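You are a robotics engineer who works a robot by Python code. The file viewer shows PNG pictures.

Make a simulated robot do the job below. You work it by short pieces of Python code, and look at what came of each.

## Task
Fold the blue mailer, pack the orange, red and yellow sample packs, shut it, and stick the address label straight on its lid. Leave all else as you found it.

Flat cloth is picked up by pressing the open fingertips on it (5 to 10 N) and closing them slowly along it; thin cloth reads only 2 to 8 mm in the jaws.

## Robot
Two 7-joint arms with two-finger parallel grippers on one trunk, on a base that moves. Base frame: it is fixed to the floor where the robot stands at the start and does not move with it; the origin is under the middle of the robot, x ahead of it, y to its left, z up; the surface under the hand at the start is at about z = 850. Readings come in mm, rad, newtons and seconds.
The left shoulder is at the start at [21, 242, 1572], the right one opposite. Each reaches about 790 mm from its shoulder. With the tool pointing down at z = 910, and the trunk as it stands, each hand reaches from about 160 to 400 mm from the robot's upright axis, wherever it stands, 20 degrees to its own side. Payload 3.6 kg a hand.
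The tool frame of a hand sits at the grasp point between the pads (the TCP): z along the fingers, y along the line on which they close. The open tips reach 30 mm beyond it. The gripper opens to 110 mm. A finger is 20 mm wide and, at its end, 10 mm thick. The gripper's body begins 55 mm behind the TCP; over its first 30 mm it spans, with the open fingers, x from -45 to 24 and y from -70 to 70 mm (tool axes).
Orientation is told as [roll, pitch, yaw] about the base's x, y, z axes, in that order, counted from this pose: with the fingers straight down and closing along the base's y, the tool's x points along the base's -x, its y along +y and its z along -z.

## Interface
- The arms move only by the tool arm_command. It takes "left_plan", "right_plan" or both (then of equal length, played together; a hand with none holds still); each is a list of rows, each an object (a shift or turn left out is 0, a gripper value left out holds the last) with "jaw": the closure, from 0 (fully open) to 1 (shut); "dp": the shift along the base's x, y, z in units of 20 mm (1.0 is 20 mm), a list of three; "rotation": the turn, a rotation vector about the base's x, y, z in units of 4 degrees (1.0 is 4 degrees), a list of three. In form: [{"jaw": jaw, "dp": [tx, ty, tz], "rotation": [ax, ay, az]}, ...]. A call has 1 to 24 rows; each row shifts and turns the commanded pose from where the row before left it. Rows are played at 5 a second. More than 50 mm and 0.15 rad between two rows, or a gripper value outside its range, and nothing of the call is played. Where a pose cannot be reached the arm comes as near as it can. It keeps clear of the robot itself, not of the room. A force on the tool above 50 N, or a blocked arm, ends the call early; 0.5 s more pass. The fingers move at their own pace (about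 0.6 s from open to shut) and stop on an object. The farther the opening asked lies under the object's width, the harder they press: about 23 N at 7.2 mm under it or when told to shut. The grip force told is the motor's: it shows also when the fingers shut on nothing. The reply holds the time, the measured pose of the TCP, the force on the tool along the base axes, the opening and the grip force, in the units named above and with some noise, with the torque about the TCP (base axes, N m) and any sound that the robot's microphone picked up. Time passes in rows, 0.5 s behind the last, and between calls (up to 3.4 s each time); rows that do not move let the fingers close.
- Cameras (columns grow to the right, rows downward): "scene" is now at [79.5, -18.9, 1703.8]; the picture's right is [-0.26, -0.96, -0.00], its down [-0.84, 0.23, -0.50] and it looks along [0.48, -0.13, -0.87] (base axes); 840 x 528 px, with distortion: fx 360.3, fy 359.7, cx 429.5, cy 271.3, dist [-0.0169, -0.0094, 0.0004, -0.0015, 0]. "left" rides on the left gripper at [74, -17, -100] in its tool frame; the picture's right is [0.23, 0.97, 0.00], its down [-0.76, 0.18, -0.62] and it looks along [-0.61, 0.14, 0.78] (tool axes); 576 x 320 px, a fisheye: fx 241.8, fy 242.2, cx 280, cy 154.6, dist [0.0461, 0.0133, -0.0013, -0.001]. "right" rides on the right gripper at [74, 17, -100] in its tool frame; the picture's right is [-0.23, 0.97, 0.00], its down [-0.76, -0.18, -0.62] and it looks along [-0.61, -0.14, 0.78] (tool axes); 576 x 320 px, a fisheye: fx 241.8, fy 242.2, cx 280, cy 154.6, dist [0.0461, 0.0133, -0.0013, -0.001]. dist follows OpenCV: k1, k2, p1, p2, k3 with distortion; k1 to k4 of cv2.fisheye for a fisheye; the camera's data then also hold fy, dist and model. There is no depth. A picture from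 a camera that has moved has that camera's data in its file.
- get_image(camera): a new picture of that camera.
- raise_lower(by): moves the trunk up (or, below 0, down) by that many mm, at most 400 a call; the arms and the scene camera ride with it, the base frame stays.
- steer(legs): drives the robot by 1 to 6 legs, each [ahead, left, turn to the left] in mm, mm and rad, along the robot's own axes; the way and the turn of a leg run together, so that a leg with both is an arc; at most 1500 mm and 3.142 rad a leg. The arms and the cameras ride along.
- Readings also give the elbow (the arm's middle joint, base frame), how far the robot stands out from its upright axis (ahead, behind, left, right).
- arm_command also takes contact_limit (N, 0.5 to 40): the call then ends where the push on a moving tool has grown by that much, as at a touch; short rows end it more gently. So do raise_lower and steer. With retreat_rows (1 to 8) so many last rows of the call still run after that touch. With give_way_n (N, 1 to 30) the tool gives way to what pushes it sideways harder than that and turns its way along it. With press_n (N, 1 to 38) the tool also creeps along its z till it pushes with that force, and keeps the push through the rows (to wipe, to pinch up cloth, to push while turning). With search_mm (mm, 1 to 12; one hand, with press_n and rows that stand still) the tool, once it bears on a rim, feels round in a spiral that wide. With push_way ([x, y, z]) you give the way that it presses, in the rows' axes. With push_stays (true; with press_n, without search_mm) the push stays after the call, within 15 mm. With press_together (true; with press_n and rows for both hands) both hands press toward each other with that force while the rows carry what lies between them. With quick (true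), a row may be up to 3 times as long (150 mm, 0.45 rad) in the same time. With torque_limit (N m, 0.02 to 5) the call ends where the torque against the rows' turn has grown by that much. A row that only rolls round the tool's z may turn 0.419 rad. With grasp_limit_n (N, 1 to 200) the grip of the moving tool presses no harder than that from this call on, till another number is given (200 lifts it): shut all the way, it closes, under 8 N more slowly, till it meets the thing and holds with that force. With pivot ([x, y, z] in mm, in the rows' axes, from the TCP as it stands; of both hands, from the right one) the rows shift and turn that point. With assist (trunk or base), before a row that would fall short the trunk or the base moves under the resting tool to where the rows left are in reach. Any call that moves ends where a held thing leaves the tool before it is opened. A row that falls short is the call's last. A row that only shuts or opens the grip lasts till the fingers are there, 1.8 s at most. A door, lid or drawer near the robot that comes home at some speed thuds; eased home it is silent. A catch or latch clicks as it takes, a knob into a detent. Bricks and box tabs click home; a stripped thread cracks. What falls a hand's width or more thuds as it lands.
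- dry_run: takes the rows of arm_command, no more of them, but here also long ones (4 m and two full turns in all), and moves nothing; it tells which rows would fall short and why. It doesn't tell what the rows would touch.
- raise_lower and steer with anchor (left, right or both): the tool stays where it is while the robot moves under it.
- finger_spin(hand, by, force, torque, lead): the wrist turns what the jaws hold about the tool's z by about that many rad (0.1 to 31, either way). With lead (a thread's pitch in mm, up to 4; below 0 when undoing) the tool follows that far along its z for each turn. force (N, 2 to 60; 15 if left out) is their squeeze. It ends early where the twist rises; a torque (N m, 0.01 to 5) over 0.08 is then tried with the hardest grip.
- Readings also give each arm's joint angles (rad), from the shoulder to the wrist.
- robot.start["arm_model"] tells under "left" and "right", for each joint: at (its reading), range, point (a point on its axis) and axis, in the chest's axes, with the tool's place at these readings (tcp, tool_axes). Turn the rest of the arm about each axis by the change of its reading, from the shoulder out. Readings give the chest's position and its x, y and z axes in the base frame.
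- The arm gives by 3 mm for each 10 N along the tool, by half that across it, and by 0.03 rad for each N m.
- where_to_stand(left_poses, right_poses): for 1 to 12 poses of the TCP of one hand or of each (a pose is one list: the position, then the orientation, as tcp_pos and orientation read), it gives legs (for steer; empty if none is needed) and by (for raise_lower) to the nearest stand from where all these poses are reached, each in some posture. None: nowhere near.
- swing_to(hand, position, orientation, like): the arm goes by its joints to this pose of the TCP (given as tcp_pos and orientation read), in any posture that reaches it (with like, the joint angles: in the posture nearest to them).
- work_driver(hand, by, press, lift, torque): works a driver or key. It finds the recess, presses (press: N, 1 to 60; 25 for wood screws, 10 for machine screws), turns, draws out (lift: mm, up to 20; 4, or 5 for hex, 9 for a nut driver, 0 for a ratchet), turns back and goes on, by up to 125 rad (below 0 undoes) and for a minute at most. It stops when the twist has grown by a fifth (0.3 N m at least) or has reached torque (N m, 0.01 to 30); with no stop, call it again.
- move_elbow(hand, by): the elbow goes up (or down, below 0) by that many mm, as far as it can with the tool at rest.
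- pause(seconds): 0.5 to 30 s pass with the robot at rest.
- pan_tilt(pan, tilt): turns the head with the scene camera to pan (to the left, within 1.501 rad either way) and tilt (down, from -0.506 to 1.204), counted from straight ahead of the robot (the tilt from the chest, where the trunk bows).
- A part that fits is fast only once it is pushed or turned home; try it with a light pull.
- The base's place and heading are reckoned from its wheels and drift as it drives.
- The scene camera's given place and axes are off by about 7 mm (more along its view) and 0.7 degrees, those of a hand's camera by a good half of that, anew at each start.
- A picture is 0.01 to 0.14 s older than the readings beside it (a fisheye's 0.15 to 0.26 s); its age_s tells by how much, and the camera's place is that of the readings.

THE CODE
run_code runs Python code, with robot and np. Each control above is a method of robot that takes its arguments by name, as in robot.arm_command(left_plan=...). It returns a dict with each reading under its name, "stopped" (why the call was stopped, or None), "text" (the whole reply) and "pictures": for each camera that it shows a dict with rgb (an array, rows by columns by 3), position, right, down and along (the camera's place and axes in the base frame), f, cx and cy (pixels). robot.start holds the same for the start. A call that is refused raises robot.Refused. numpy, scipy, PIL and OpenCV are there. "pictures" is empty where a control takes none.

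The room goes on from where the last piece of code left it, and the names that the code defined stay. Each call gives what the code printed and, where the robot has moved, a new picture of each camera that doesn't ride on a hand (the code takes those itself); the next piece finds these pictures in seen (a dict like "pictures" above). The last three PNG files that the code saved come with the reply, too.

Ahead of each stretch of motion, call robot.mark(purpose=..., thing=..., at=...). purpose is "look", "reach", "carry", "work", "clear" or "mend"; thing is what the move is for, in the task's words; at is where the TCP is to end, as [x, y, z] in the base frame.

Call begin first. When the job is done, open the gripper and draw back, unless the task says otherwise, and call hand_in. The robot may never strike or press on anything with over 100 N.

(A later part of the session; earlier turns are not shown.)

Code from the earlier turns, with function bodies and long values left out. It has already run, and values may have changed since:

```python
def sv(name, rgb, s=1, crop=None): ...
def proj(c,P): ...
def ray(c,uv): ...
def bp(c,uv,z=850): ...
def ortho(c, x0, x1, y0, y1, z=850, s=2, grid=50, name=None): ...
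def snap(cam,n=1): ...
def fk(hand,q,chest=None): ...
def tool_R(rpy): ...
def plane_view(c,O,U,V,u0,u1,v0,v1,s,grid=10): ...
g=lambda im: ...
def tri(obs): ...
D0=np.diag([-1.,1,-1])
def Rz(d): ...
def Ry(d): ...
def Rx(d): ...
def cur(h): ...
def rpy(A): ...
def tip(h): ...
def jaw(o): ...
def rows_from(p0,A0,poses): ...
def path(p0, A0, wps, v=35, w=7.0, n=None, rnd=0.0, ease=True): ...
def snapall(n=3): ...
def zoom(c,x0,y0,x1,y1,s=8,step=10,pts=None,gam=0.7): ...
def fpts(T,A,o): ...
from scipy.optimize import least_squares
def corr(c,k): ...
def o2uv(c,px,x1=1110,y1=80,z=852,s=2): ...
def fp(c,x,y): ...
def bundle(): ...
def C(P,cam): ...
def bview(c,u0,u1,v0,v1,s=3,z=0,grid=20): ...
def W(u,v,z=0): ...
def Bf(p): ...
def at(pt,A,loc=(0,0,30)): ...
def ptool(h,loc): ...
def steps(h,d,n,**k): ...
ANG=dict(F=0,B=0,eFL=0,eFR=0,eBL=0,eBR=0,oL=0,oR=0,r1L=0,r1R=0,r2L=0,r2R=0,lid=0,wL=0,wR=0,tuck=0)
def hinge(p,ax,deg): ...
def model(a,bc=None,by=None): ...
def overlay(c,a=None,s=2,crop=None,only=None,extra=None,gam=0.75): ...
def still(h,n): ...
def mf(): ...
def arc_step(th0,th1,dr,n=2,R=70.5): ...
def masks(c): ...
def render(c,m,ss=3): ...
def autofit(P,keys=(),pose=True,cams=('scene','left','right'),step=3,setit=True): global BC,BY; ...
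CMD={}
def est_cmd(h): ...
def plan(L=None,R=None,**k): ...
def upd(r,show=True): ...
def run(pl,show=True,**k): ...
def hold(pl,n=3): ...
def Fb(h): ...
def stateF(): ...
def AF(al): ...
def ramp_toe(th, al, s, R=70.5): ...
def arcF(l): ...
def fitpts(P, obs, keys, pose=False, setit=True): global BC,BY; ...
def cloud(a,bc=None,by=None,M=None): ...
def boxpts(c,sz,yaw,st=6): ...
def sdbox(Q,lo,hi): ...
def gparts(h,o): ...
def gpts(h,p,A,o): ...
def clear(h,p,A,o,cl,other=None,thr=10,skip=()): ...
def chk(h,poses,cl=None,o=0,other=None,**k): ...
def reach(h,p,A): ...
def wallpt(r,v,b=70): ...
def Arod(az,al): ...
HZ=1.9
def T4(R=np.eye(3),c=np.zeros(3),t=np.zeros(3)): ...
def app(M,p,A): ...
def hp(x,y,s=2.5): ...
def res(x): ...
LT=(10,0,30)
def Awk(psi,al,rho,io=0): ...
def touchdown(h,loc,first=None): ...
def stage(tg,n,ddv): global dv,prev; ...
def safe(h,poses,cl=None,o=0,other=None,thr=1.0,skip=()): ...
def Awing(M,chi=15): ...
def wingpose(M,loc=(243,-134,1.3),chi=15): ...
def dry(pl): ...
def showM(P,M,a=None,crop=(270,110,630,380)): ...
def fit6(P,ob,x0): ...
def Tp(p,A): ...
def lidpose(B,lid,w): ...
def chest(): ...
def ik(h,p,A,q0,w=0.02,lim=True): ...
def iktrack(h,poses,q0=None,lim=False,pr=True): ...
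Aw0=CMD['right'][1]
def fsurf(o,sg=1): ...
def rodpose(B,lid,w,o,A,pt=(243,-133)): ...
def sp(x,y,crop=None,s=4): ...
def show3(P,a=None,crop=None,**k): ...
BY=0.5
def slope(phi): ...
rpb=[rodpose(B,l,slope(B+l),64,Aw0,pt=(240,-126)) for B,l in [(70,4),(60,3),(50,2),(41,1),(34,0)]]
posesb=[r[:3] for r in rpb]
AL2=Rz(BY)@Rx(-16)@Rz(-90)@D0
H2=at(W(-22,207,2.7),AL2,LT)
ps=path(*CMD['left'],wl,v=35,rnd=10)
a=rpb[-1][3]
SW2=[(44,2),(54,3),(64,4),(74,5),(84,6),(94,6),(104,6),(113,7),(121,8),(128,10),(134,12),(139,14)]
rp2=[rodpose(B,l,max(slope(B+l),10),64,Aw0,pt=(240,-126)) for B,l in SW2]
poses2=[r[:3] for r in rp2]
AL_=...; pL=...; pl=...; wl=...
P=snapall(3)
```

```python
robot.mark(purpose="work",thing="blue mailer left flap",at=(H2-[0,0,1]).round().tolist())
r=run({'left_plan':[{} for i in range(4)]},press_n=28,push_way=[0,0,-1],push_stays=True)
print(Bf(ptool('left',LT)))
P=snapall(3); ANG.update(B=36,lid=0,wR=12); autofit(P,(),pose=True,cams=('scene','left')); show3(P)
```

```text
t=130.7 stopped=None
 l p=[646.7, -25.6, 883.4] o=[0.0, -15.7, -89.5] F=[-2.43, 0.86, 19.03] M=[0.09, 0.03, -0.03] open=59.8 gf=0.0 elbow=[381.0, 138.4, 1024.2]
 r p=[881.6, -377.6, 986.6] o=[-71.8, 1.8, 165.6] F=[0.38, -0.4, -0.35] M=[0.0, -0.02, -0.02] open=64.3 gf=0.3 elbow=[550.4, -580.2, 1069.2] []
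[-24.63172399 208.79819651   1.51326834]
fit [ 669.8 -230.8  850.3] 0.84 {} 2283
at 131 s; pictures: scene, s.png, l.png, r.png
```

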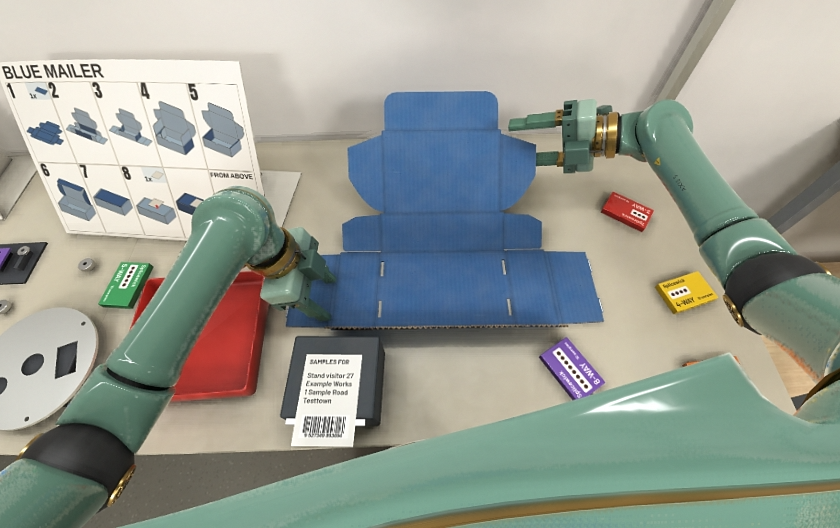

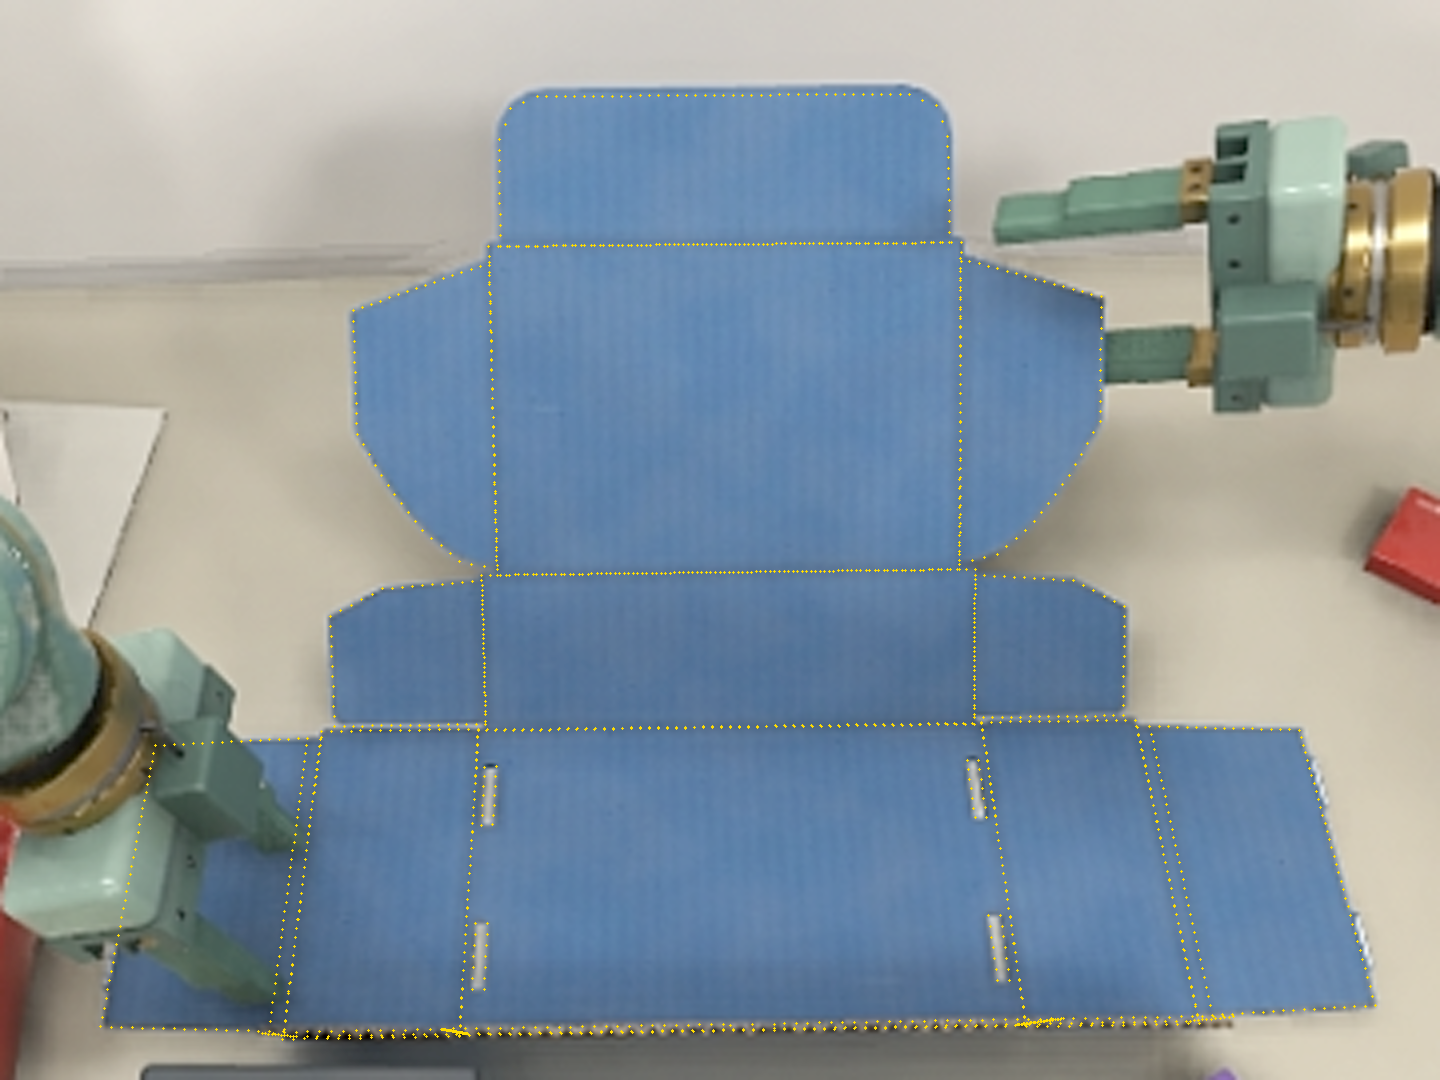

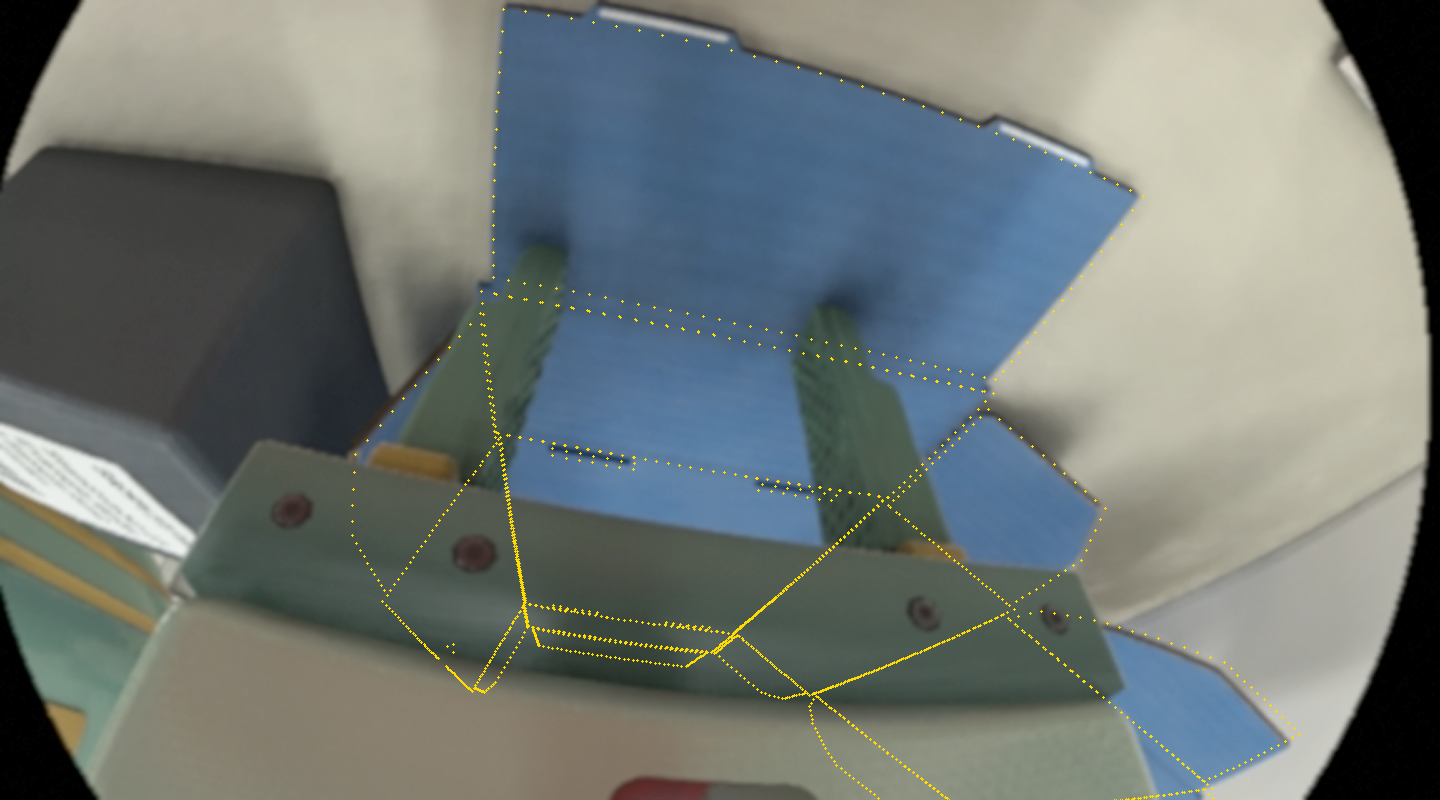

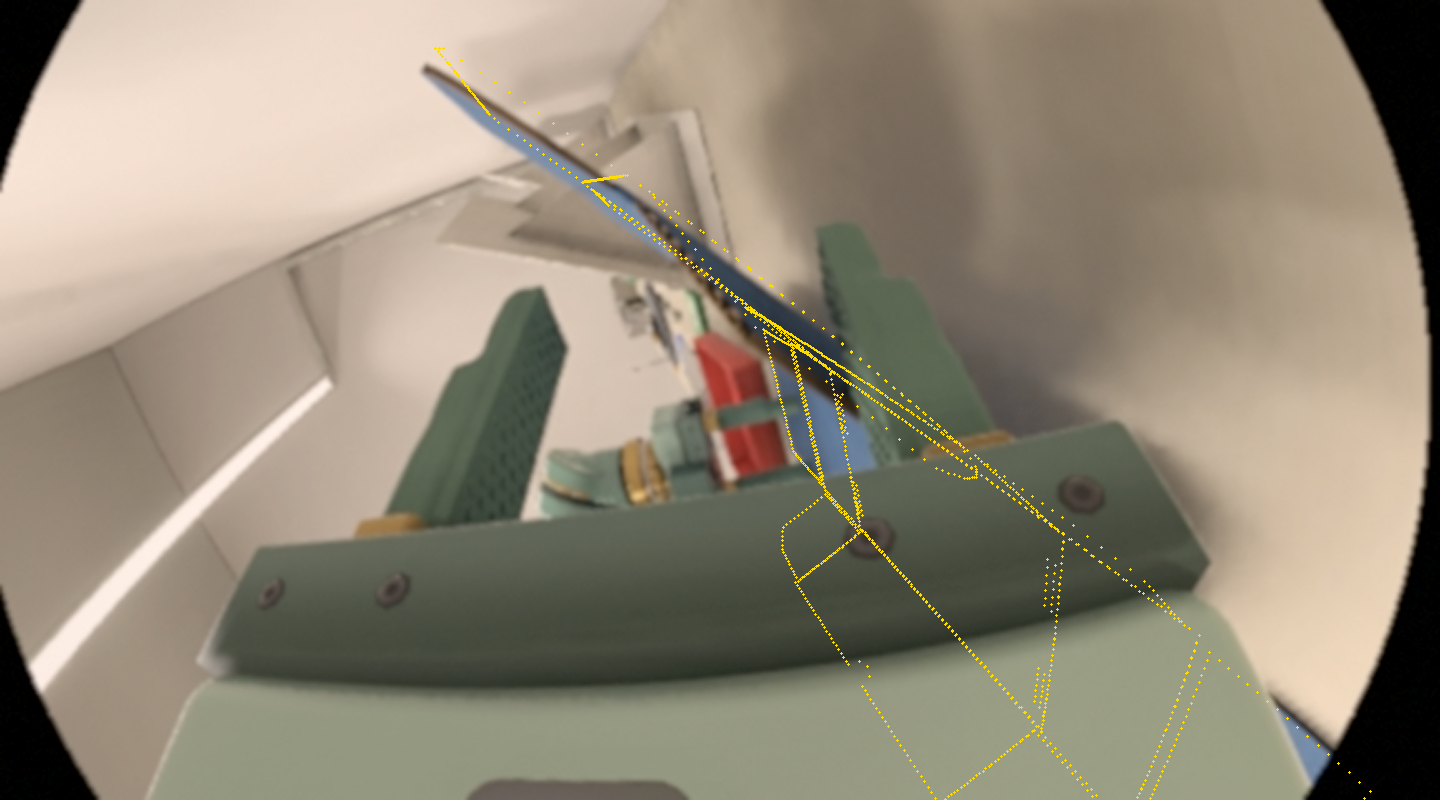

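```python
SW2=[(44,2),(54,3),(64,4),(74,5),(84,6),(94,6),(104,6),(113,7),(121,8),(128,10),(134,12),(139,14)]
rp2=[rodpose(B,l,max(slope(B+l),12),64,Aw0,pt=(240,-126)) for B,l in SW2]
poses2=[r[:3] for r in rp2]
s1=safe('right',poses2,[cloud(r[3]) for r in rp2],other=('left',)+cur('left')+(60,),thr=1,skip=(('f+','wR'),('t+','wR')))
robot.mark(purpose="work",thing="blue mailer back wall",at=poses2[-1][0].round().tolist())
pl=plan(R=poses2[:7],v=30)
if s1 and dry(pl):
    r=run(hold(pl,1)); ANG.update(rp2[6][3])
    P=snapall(3); show3(P)
```

```text
9 rows: every row is in reach
t=132.9 stopped=None
 l p=[646.8, -25.7, 883.4] o=[0.0, -15.6, -89.5] F=[-4.8, 2.0, 26.3] M=[0.1, 0.04, -0.01] open=59.8 gf=0.1 elbow=[384.3, 136.9, 1020.0]
 r p=[700.3, -376.7, 1057.8] o=[-71.7, 1.9, 165.5] F=[1.3, -1.9, 0.2] M=[-0.06, -0.06, -0.03] open=64.3 gf=0.2 elbow=[398.4, -683.3, 1086.4] []
at 133 s; pictures: scene, s.png, l.png, r.png
```

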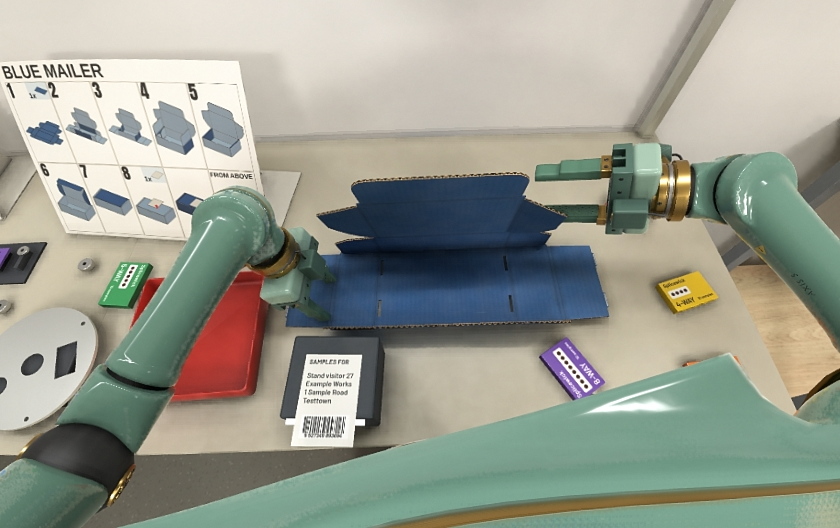

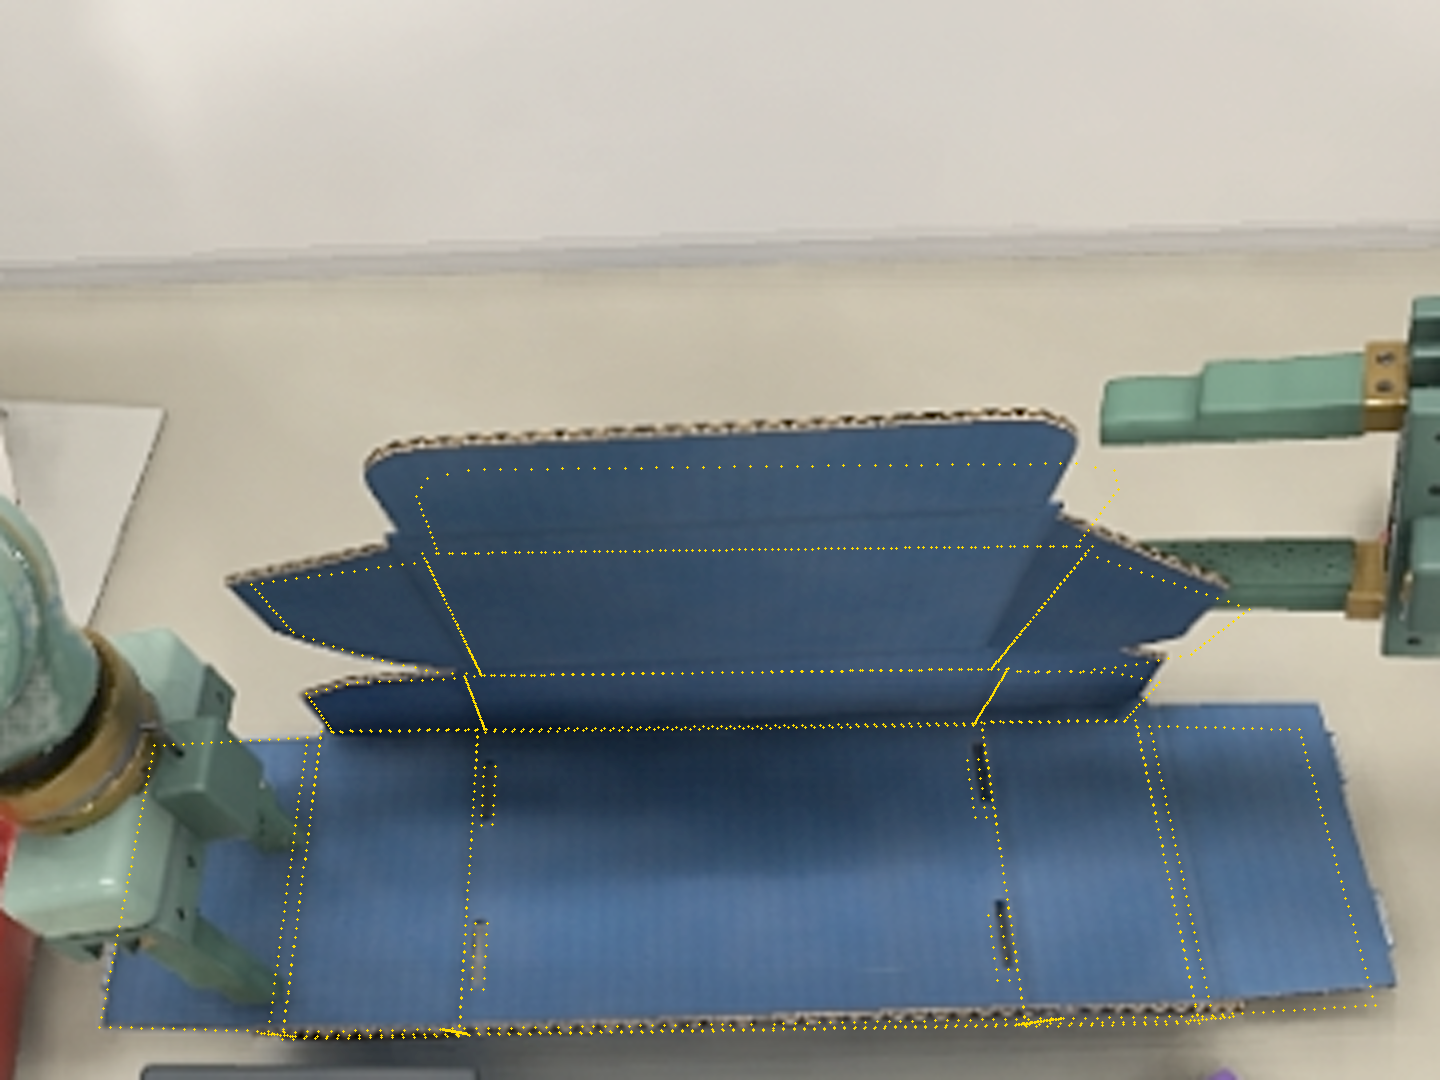

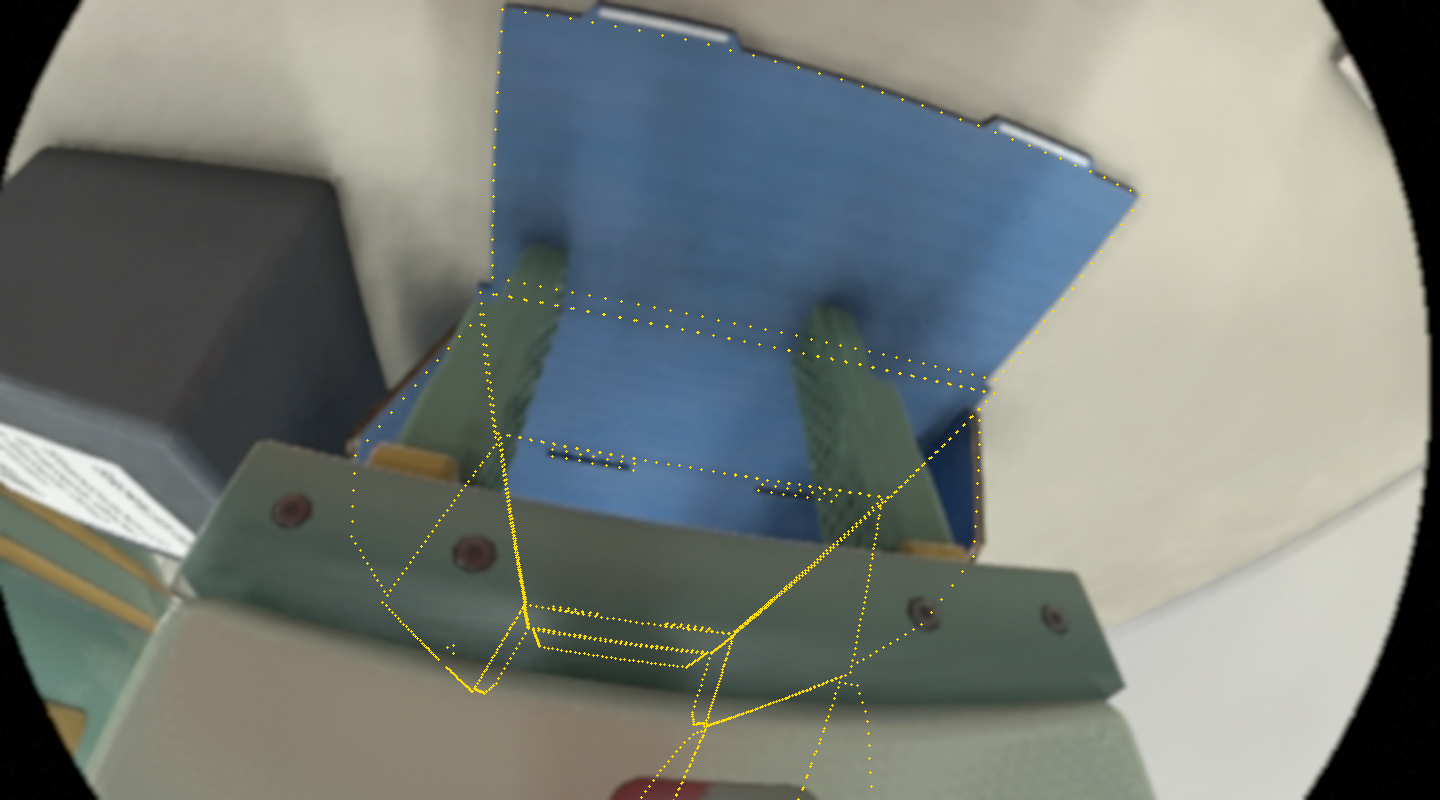

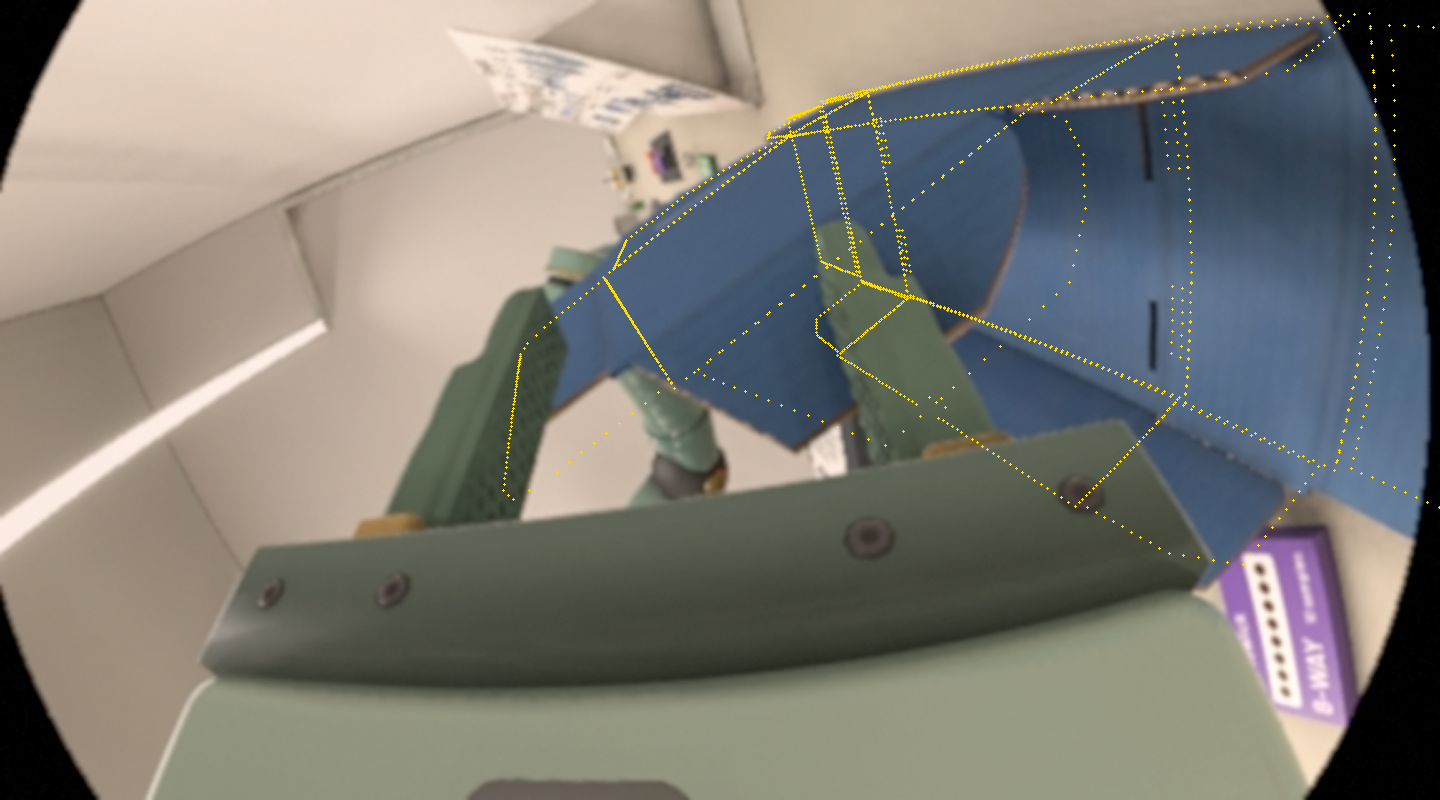

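```python
def fitM(P,obs,keys,free=('rx',),piv=(0,115.5,0),setit=False):
    # pose offsets in blank frame: rx,ry,rz (deg, about piv), tu,tv,tz
    def un(x):
        d=dict(zip(free,x[:len(free)])); a=dict(ANG); a.update(dict(zip(keys,x[len(free):])))
        R=Rz(BY)@Rz(d.get('rz',0))@Ry(d.get('ry',0))@Rx(d.get('rx',0))@Rz(-BY); c=W(*piv)
        M=np.eye(4); M[:3,:3]=R; M[:3,3]=c-R@c+Rz(BY)@np.array([d.get('tu',0),d.get('tv',0),d.get('tz',0)]); return a,M,d
    def res(x):
        a,M0,d=un(x); model(a); r=[]
        for o in obs:
            c=C(P,o[0]); M=M0@model.TM[o[2]]; Q=np.array([(M@[q[0],q[1],HZ,1])[:3] for q in o[3:]])
            if len(Q)==1: r+=list(proj(c,Q)[0]-o[1])
            else:
                n=np.cross(Q[0]-c['position'],Q[1]-c['position']); r.append(c['f']*(n/np.linalg.norm(n))@ray(c,[o[1]])[0])
        return np.array(r)
    s=least_squares(res,[0.0]*len(free)+[ANG[k] for k in keys],loss='soft_l1',f_scale=2); a,M,d=un(s.x)
    print('fit',{k:round(float(v),1) for k,v in d.items()},{k:round(float(a[k]),1) for k in keys},s.fun.round(1))
    if setit: ANG.update(a)
    return a,M
obs=[('right',hp(795,450),'wR',(262,-166)),('right',hp(625,372),'wR',(282,-105)),('right',hp(988,310),'wR',(208,-166)),('right',hp(1147,180),'base',(24,-109)),('right',hp(1152,300),'base',(-24,-109)),('right',hp(1316,35),'eBR',(77,-181)),
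('scene',sp(1228,586),'wR',(262,-166)),('scene',sp(228,580),'wL',(262,166)),('scene',sp(386,535),'lid',(289,105)),('scene',sp(1062,503),'lid',(289,-105)),('scene',sp(1316,705),'iR',(68,-262)),('scene',sp(1394,985),'iR',(-68,-262)),('scene',sp(1162,658),'eBR',(127,-181)),('scene',sp(303,695),'eBL',(127,181))]
a,M=fitM(P,obs,['B','lid','wR'],free=('rx','rz','ry'))
model(a); Mw=M@model.TM['wR']; p,A=cur('right')
for loc in[(-10,32,30),(10,32,30),(-10,42,30),(-10,32,0),(-10,32,-20)]: print(loc,(np.linalg.inv(Mw)@np.r_[p+A@np.array(loc),1])[:3].round(1))
```

```text
fit {'rx': -3.6, 'rz': -0.5, 'ry': 0.7} {'B': 102.6, 'lid': 7.1, 'wR': 17.6} [-2.5  3.8  3.6 -3.4 -0.1 -0.3  2.8 -0.6  1.8  0.2  4.3 -3.3 -0.  -0.3
 -1.5 -0.8 -1.   0.7 -0.9  0.7  0.6  0.8  1.1  1.1  0.5 -0.4 -0.  -0.5]
(-10, 32, 30) [ 232.5 -135.9   -3.6]
(10, 32, 30) [ 226.6 -135.2  -22.7]
(-10, 42, 30) [ 223.6 -139.4   -0.9]
(-10, 32, 0) [ 242.3 -164.    -7.6]
(-10, 32, -20) [ 248.8 -182.7  -10.3]
at 133 s; pictures: none, as the robot has not moved
```

```python
rp3=[rodpose(B,l,14,64,Aw0,pt=(238,-121)) for B,l in SW2[7:]]
poses3=[r[:3] for r in rp3]
s1=safe('right',poses3,[cloud(r[3]) for r in rp3],other=('left',)+cur('left')+(60,),thr=1,skip=(('f+','wR'),('t+','wR')))
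pl=plan(R=poses3,v=24)
if s1 and dry(pl):
    r=run(hold(pl,1)); ANG.update(rp3[-1][3])
    P=snapall(3); show3(P,crop=(260,130,620,400))
```

```text
6 rows: every row is in reach
t=134.7 stopped=None
 l p=[646.9, -26.0, 883.4] o=[0.0, -15.5, -90.0] F=[-3.9, 0.3, 27.5] M=[0.08, 0.06, -0.28] open=59.8 gf=0.0 elbow=[382.2, 136.6, 1024.4]
 r p=[608.0, -371.3, 991.5] o=[-71.7, 1.9, 165.4] F=[3.7, -1.8, 1.3] M=[-0.04, -0.09, -0.06] open=64.1 gf=0.1 elbow=[294.1, -658.7, 1073.6] []
at 135 s; pictures: scene, s.png, l.png, r.png
```

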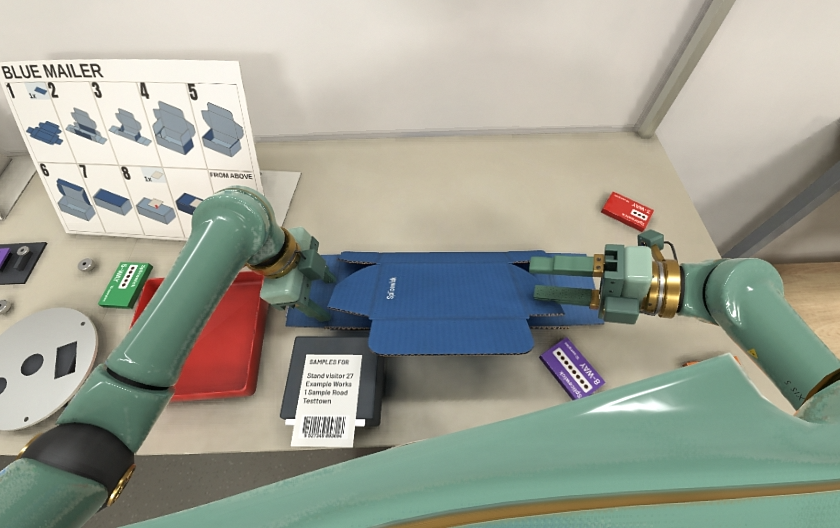

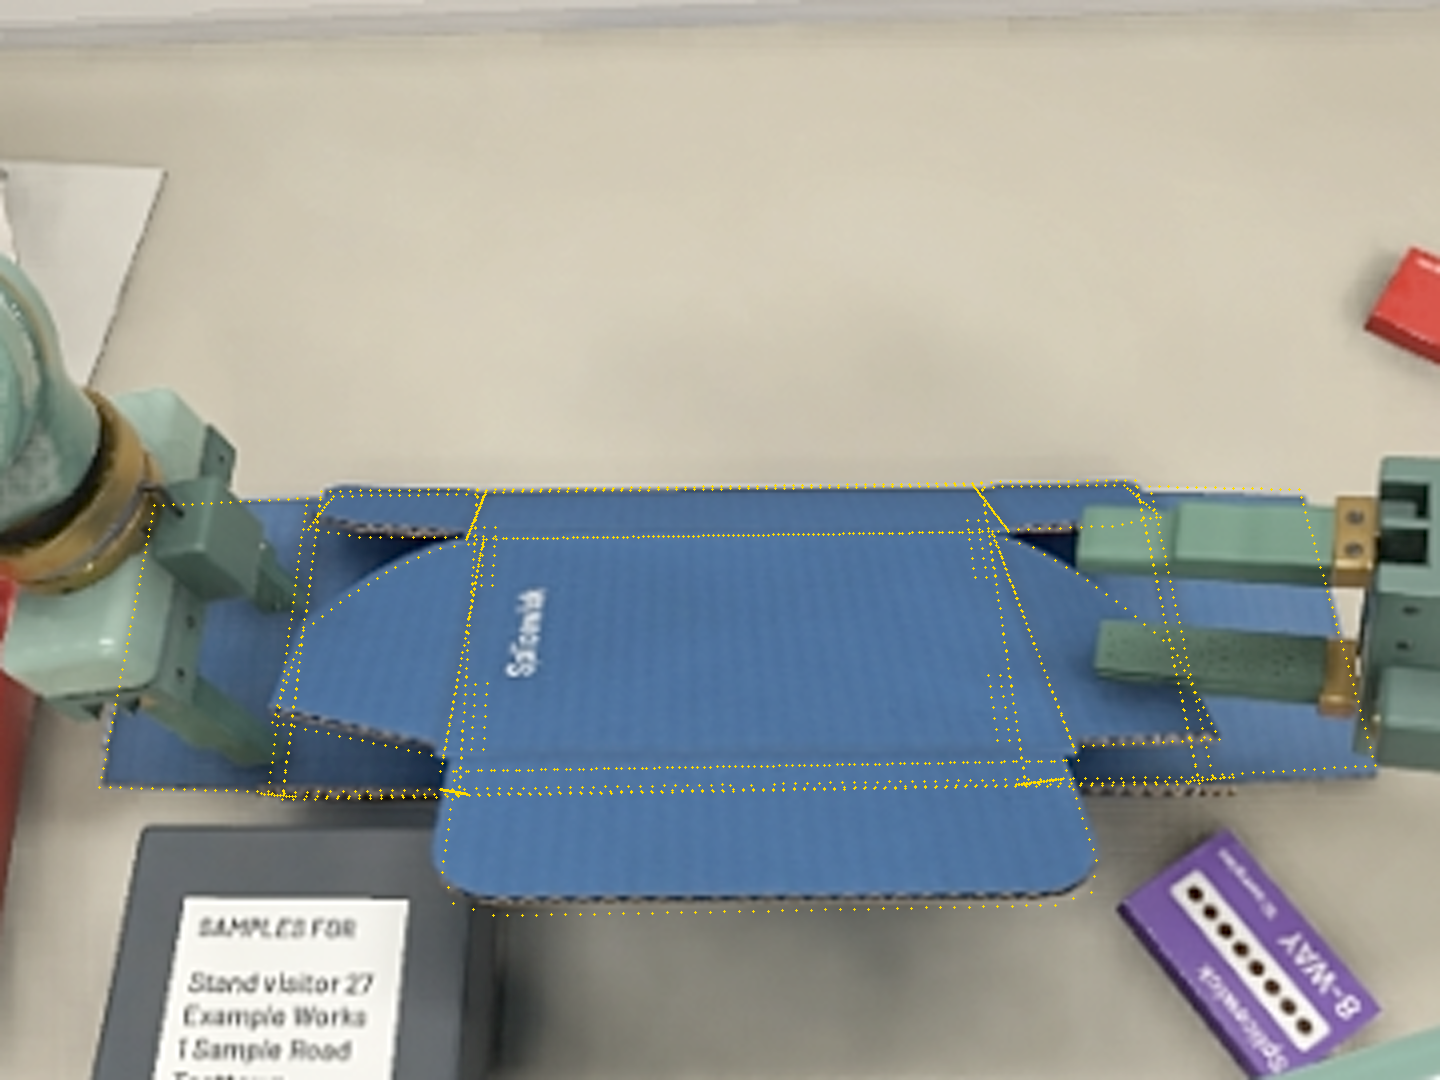

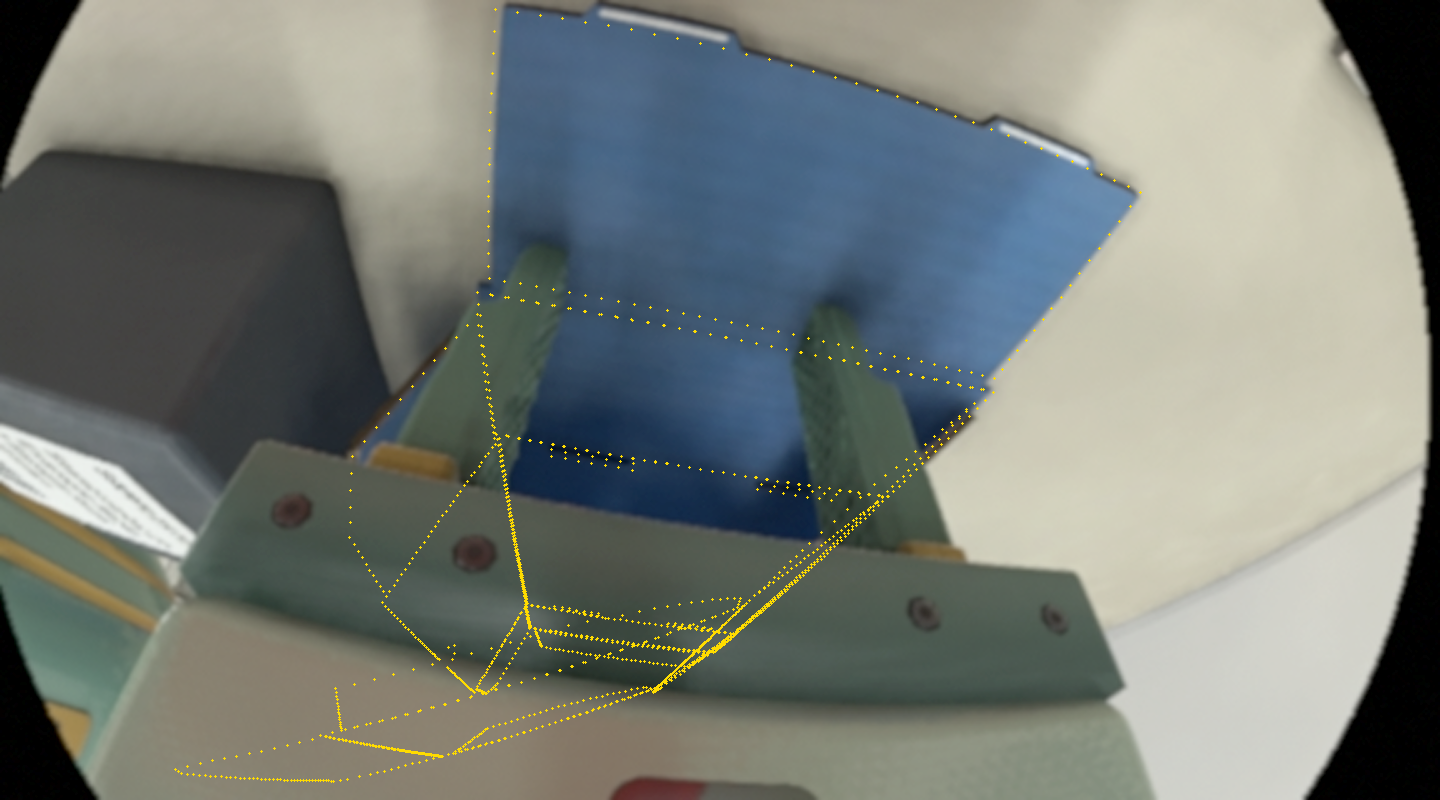

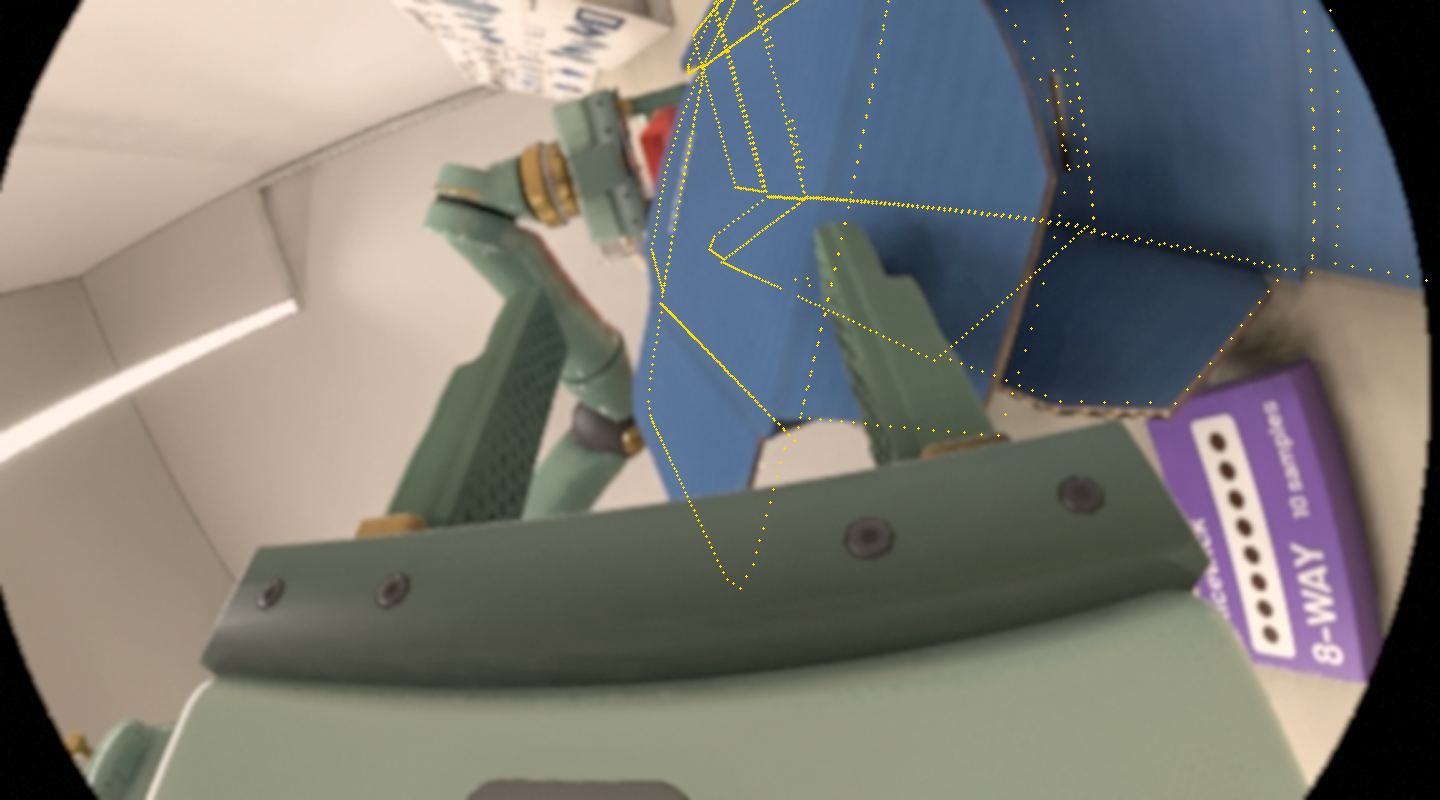

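```python
rpr=[rodpose(B,l,14,64,Aw0,pt=(240,-124)) for B,l in [(130,10),(120,8),(110,6),(100,4),(90,3),(80,2),(72,1)]]
rpr+=[rodpose(64,0,10,64,Aw0,pt=(240,-140))]
posr=[r[:3] for r in rpr]
posr+=[(posr[-1][0]+Rz(BY)@[12,-50,-6],Aw0,40)]
robot.mark(purpose="clear",thing="blue mailer back wall",at=posr[-1][0].round().tolist())
pl=plan(R=posr,v=34,rnd=15)
if dry(pl):
    r=run(hold(pl,1)); ANG.update(B=68,lid=0,wR=5)
    P=snapall(3); autofit(P,('B',),pose=True,cams=('scene','left')); show3(P)
```

```text
11 rows: every row is in reach
t=138.2 stopped=None
 l p=[646.9, -26.0, 883.4] o=[0.0, -15.5, -89.9] F=[-3.8, 1.8, 26.6] M=[0.07, 0.02, -0.26] open=59.8 gf=0.0 elbow=[382.2, 136.6, 1024.4]
 r p=[837.1, -436.8, 1034.6] o=[-71.8, 1.6, 165.2] F=[-0.2, -0.6, 0.4] M=[0.01, -0.03, -0.05] open=40.4 gf=0.1 elbow=[506.7, -643.0, 1087.0] []
fit [ 670.  -231.1  850.3] 0.44 {'B': np.float64(62.0)} 2223
at 138 s; pictures: scene, s.png, l.png, r.png
```

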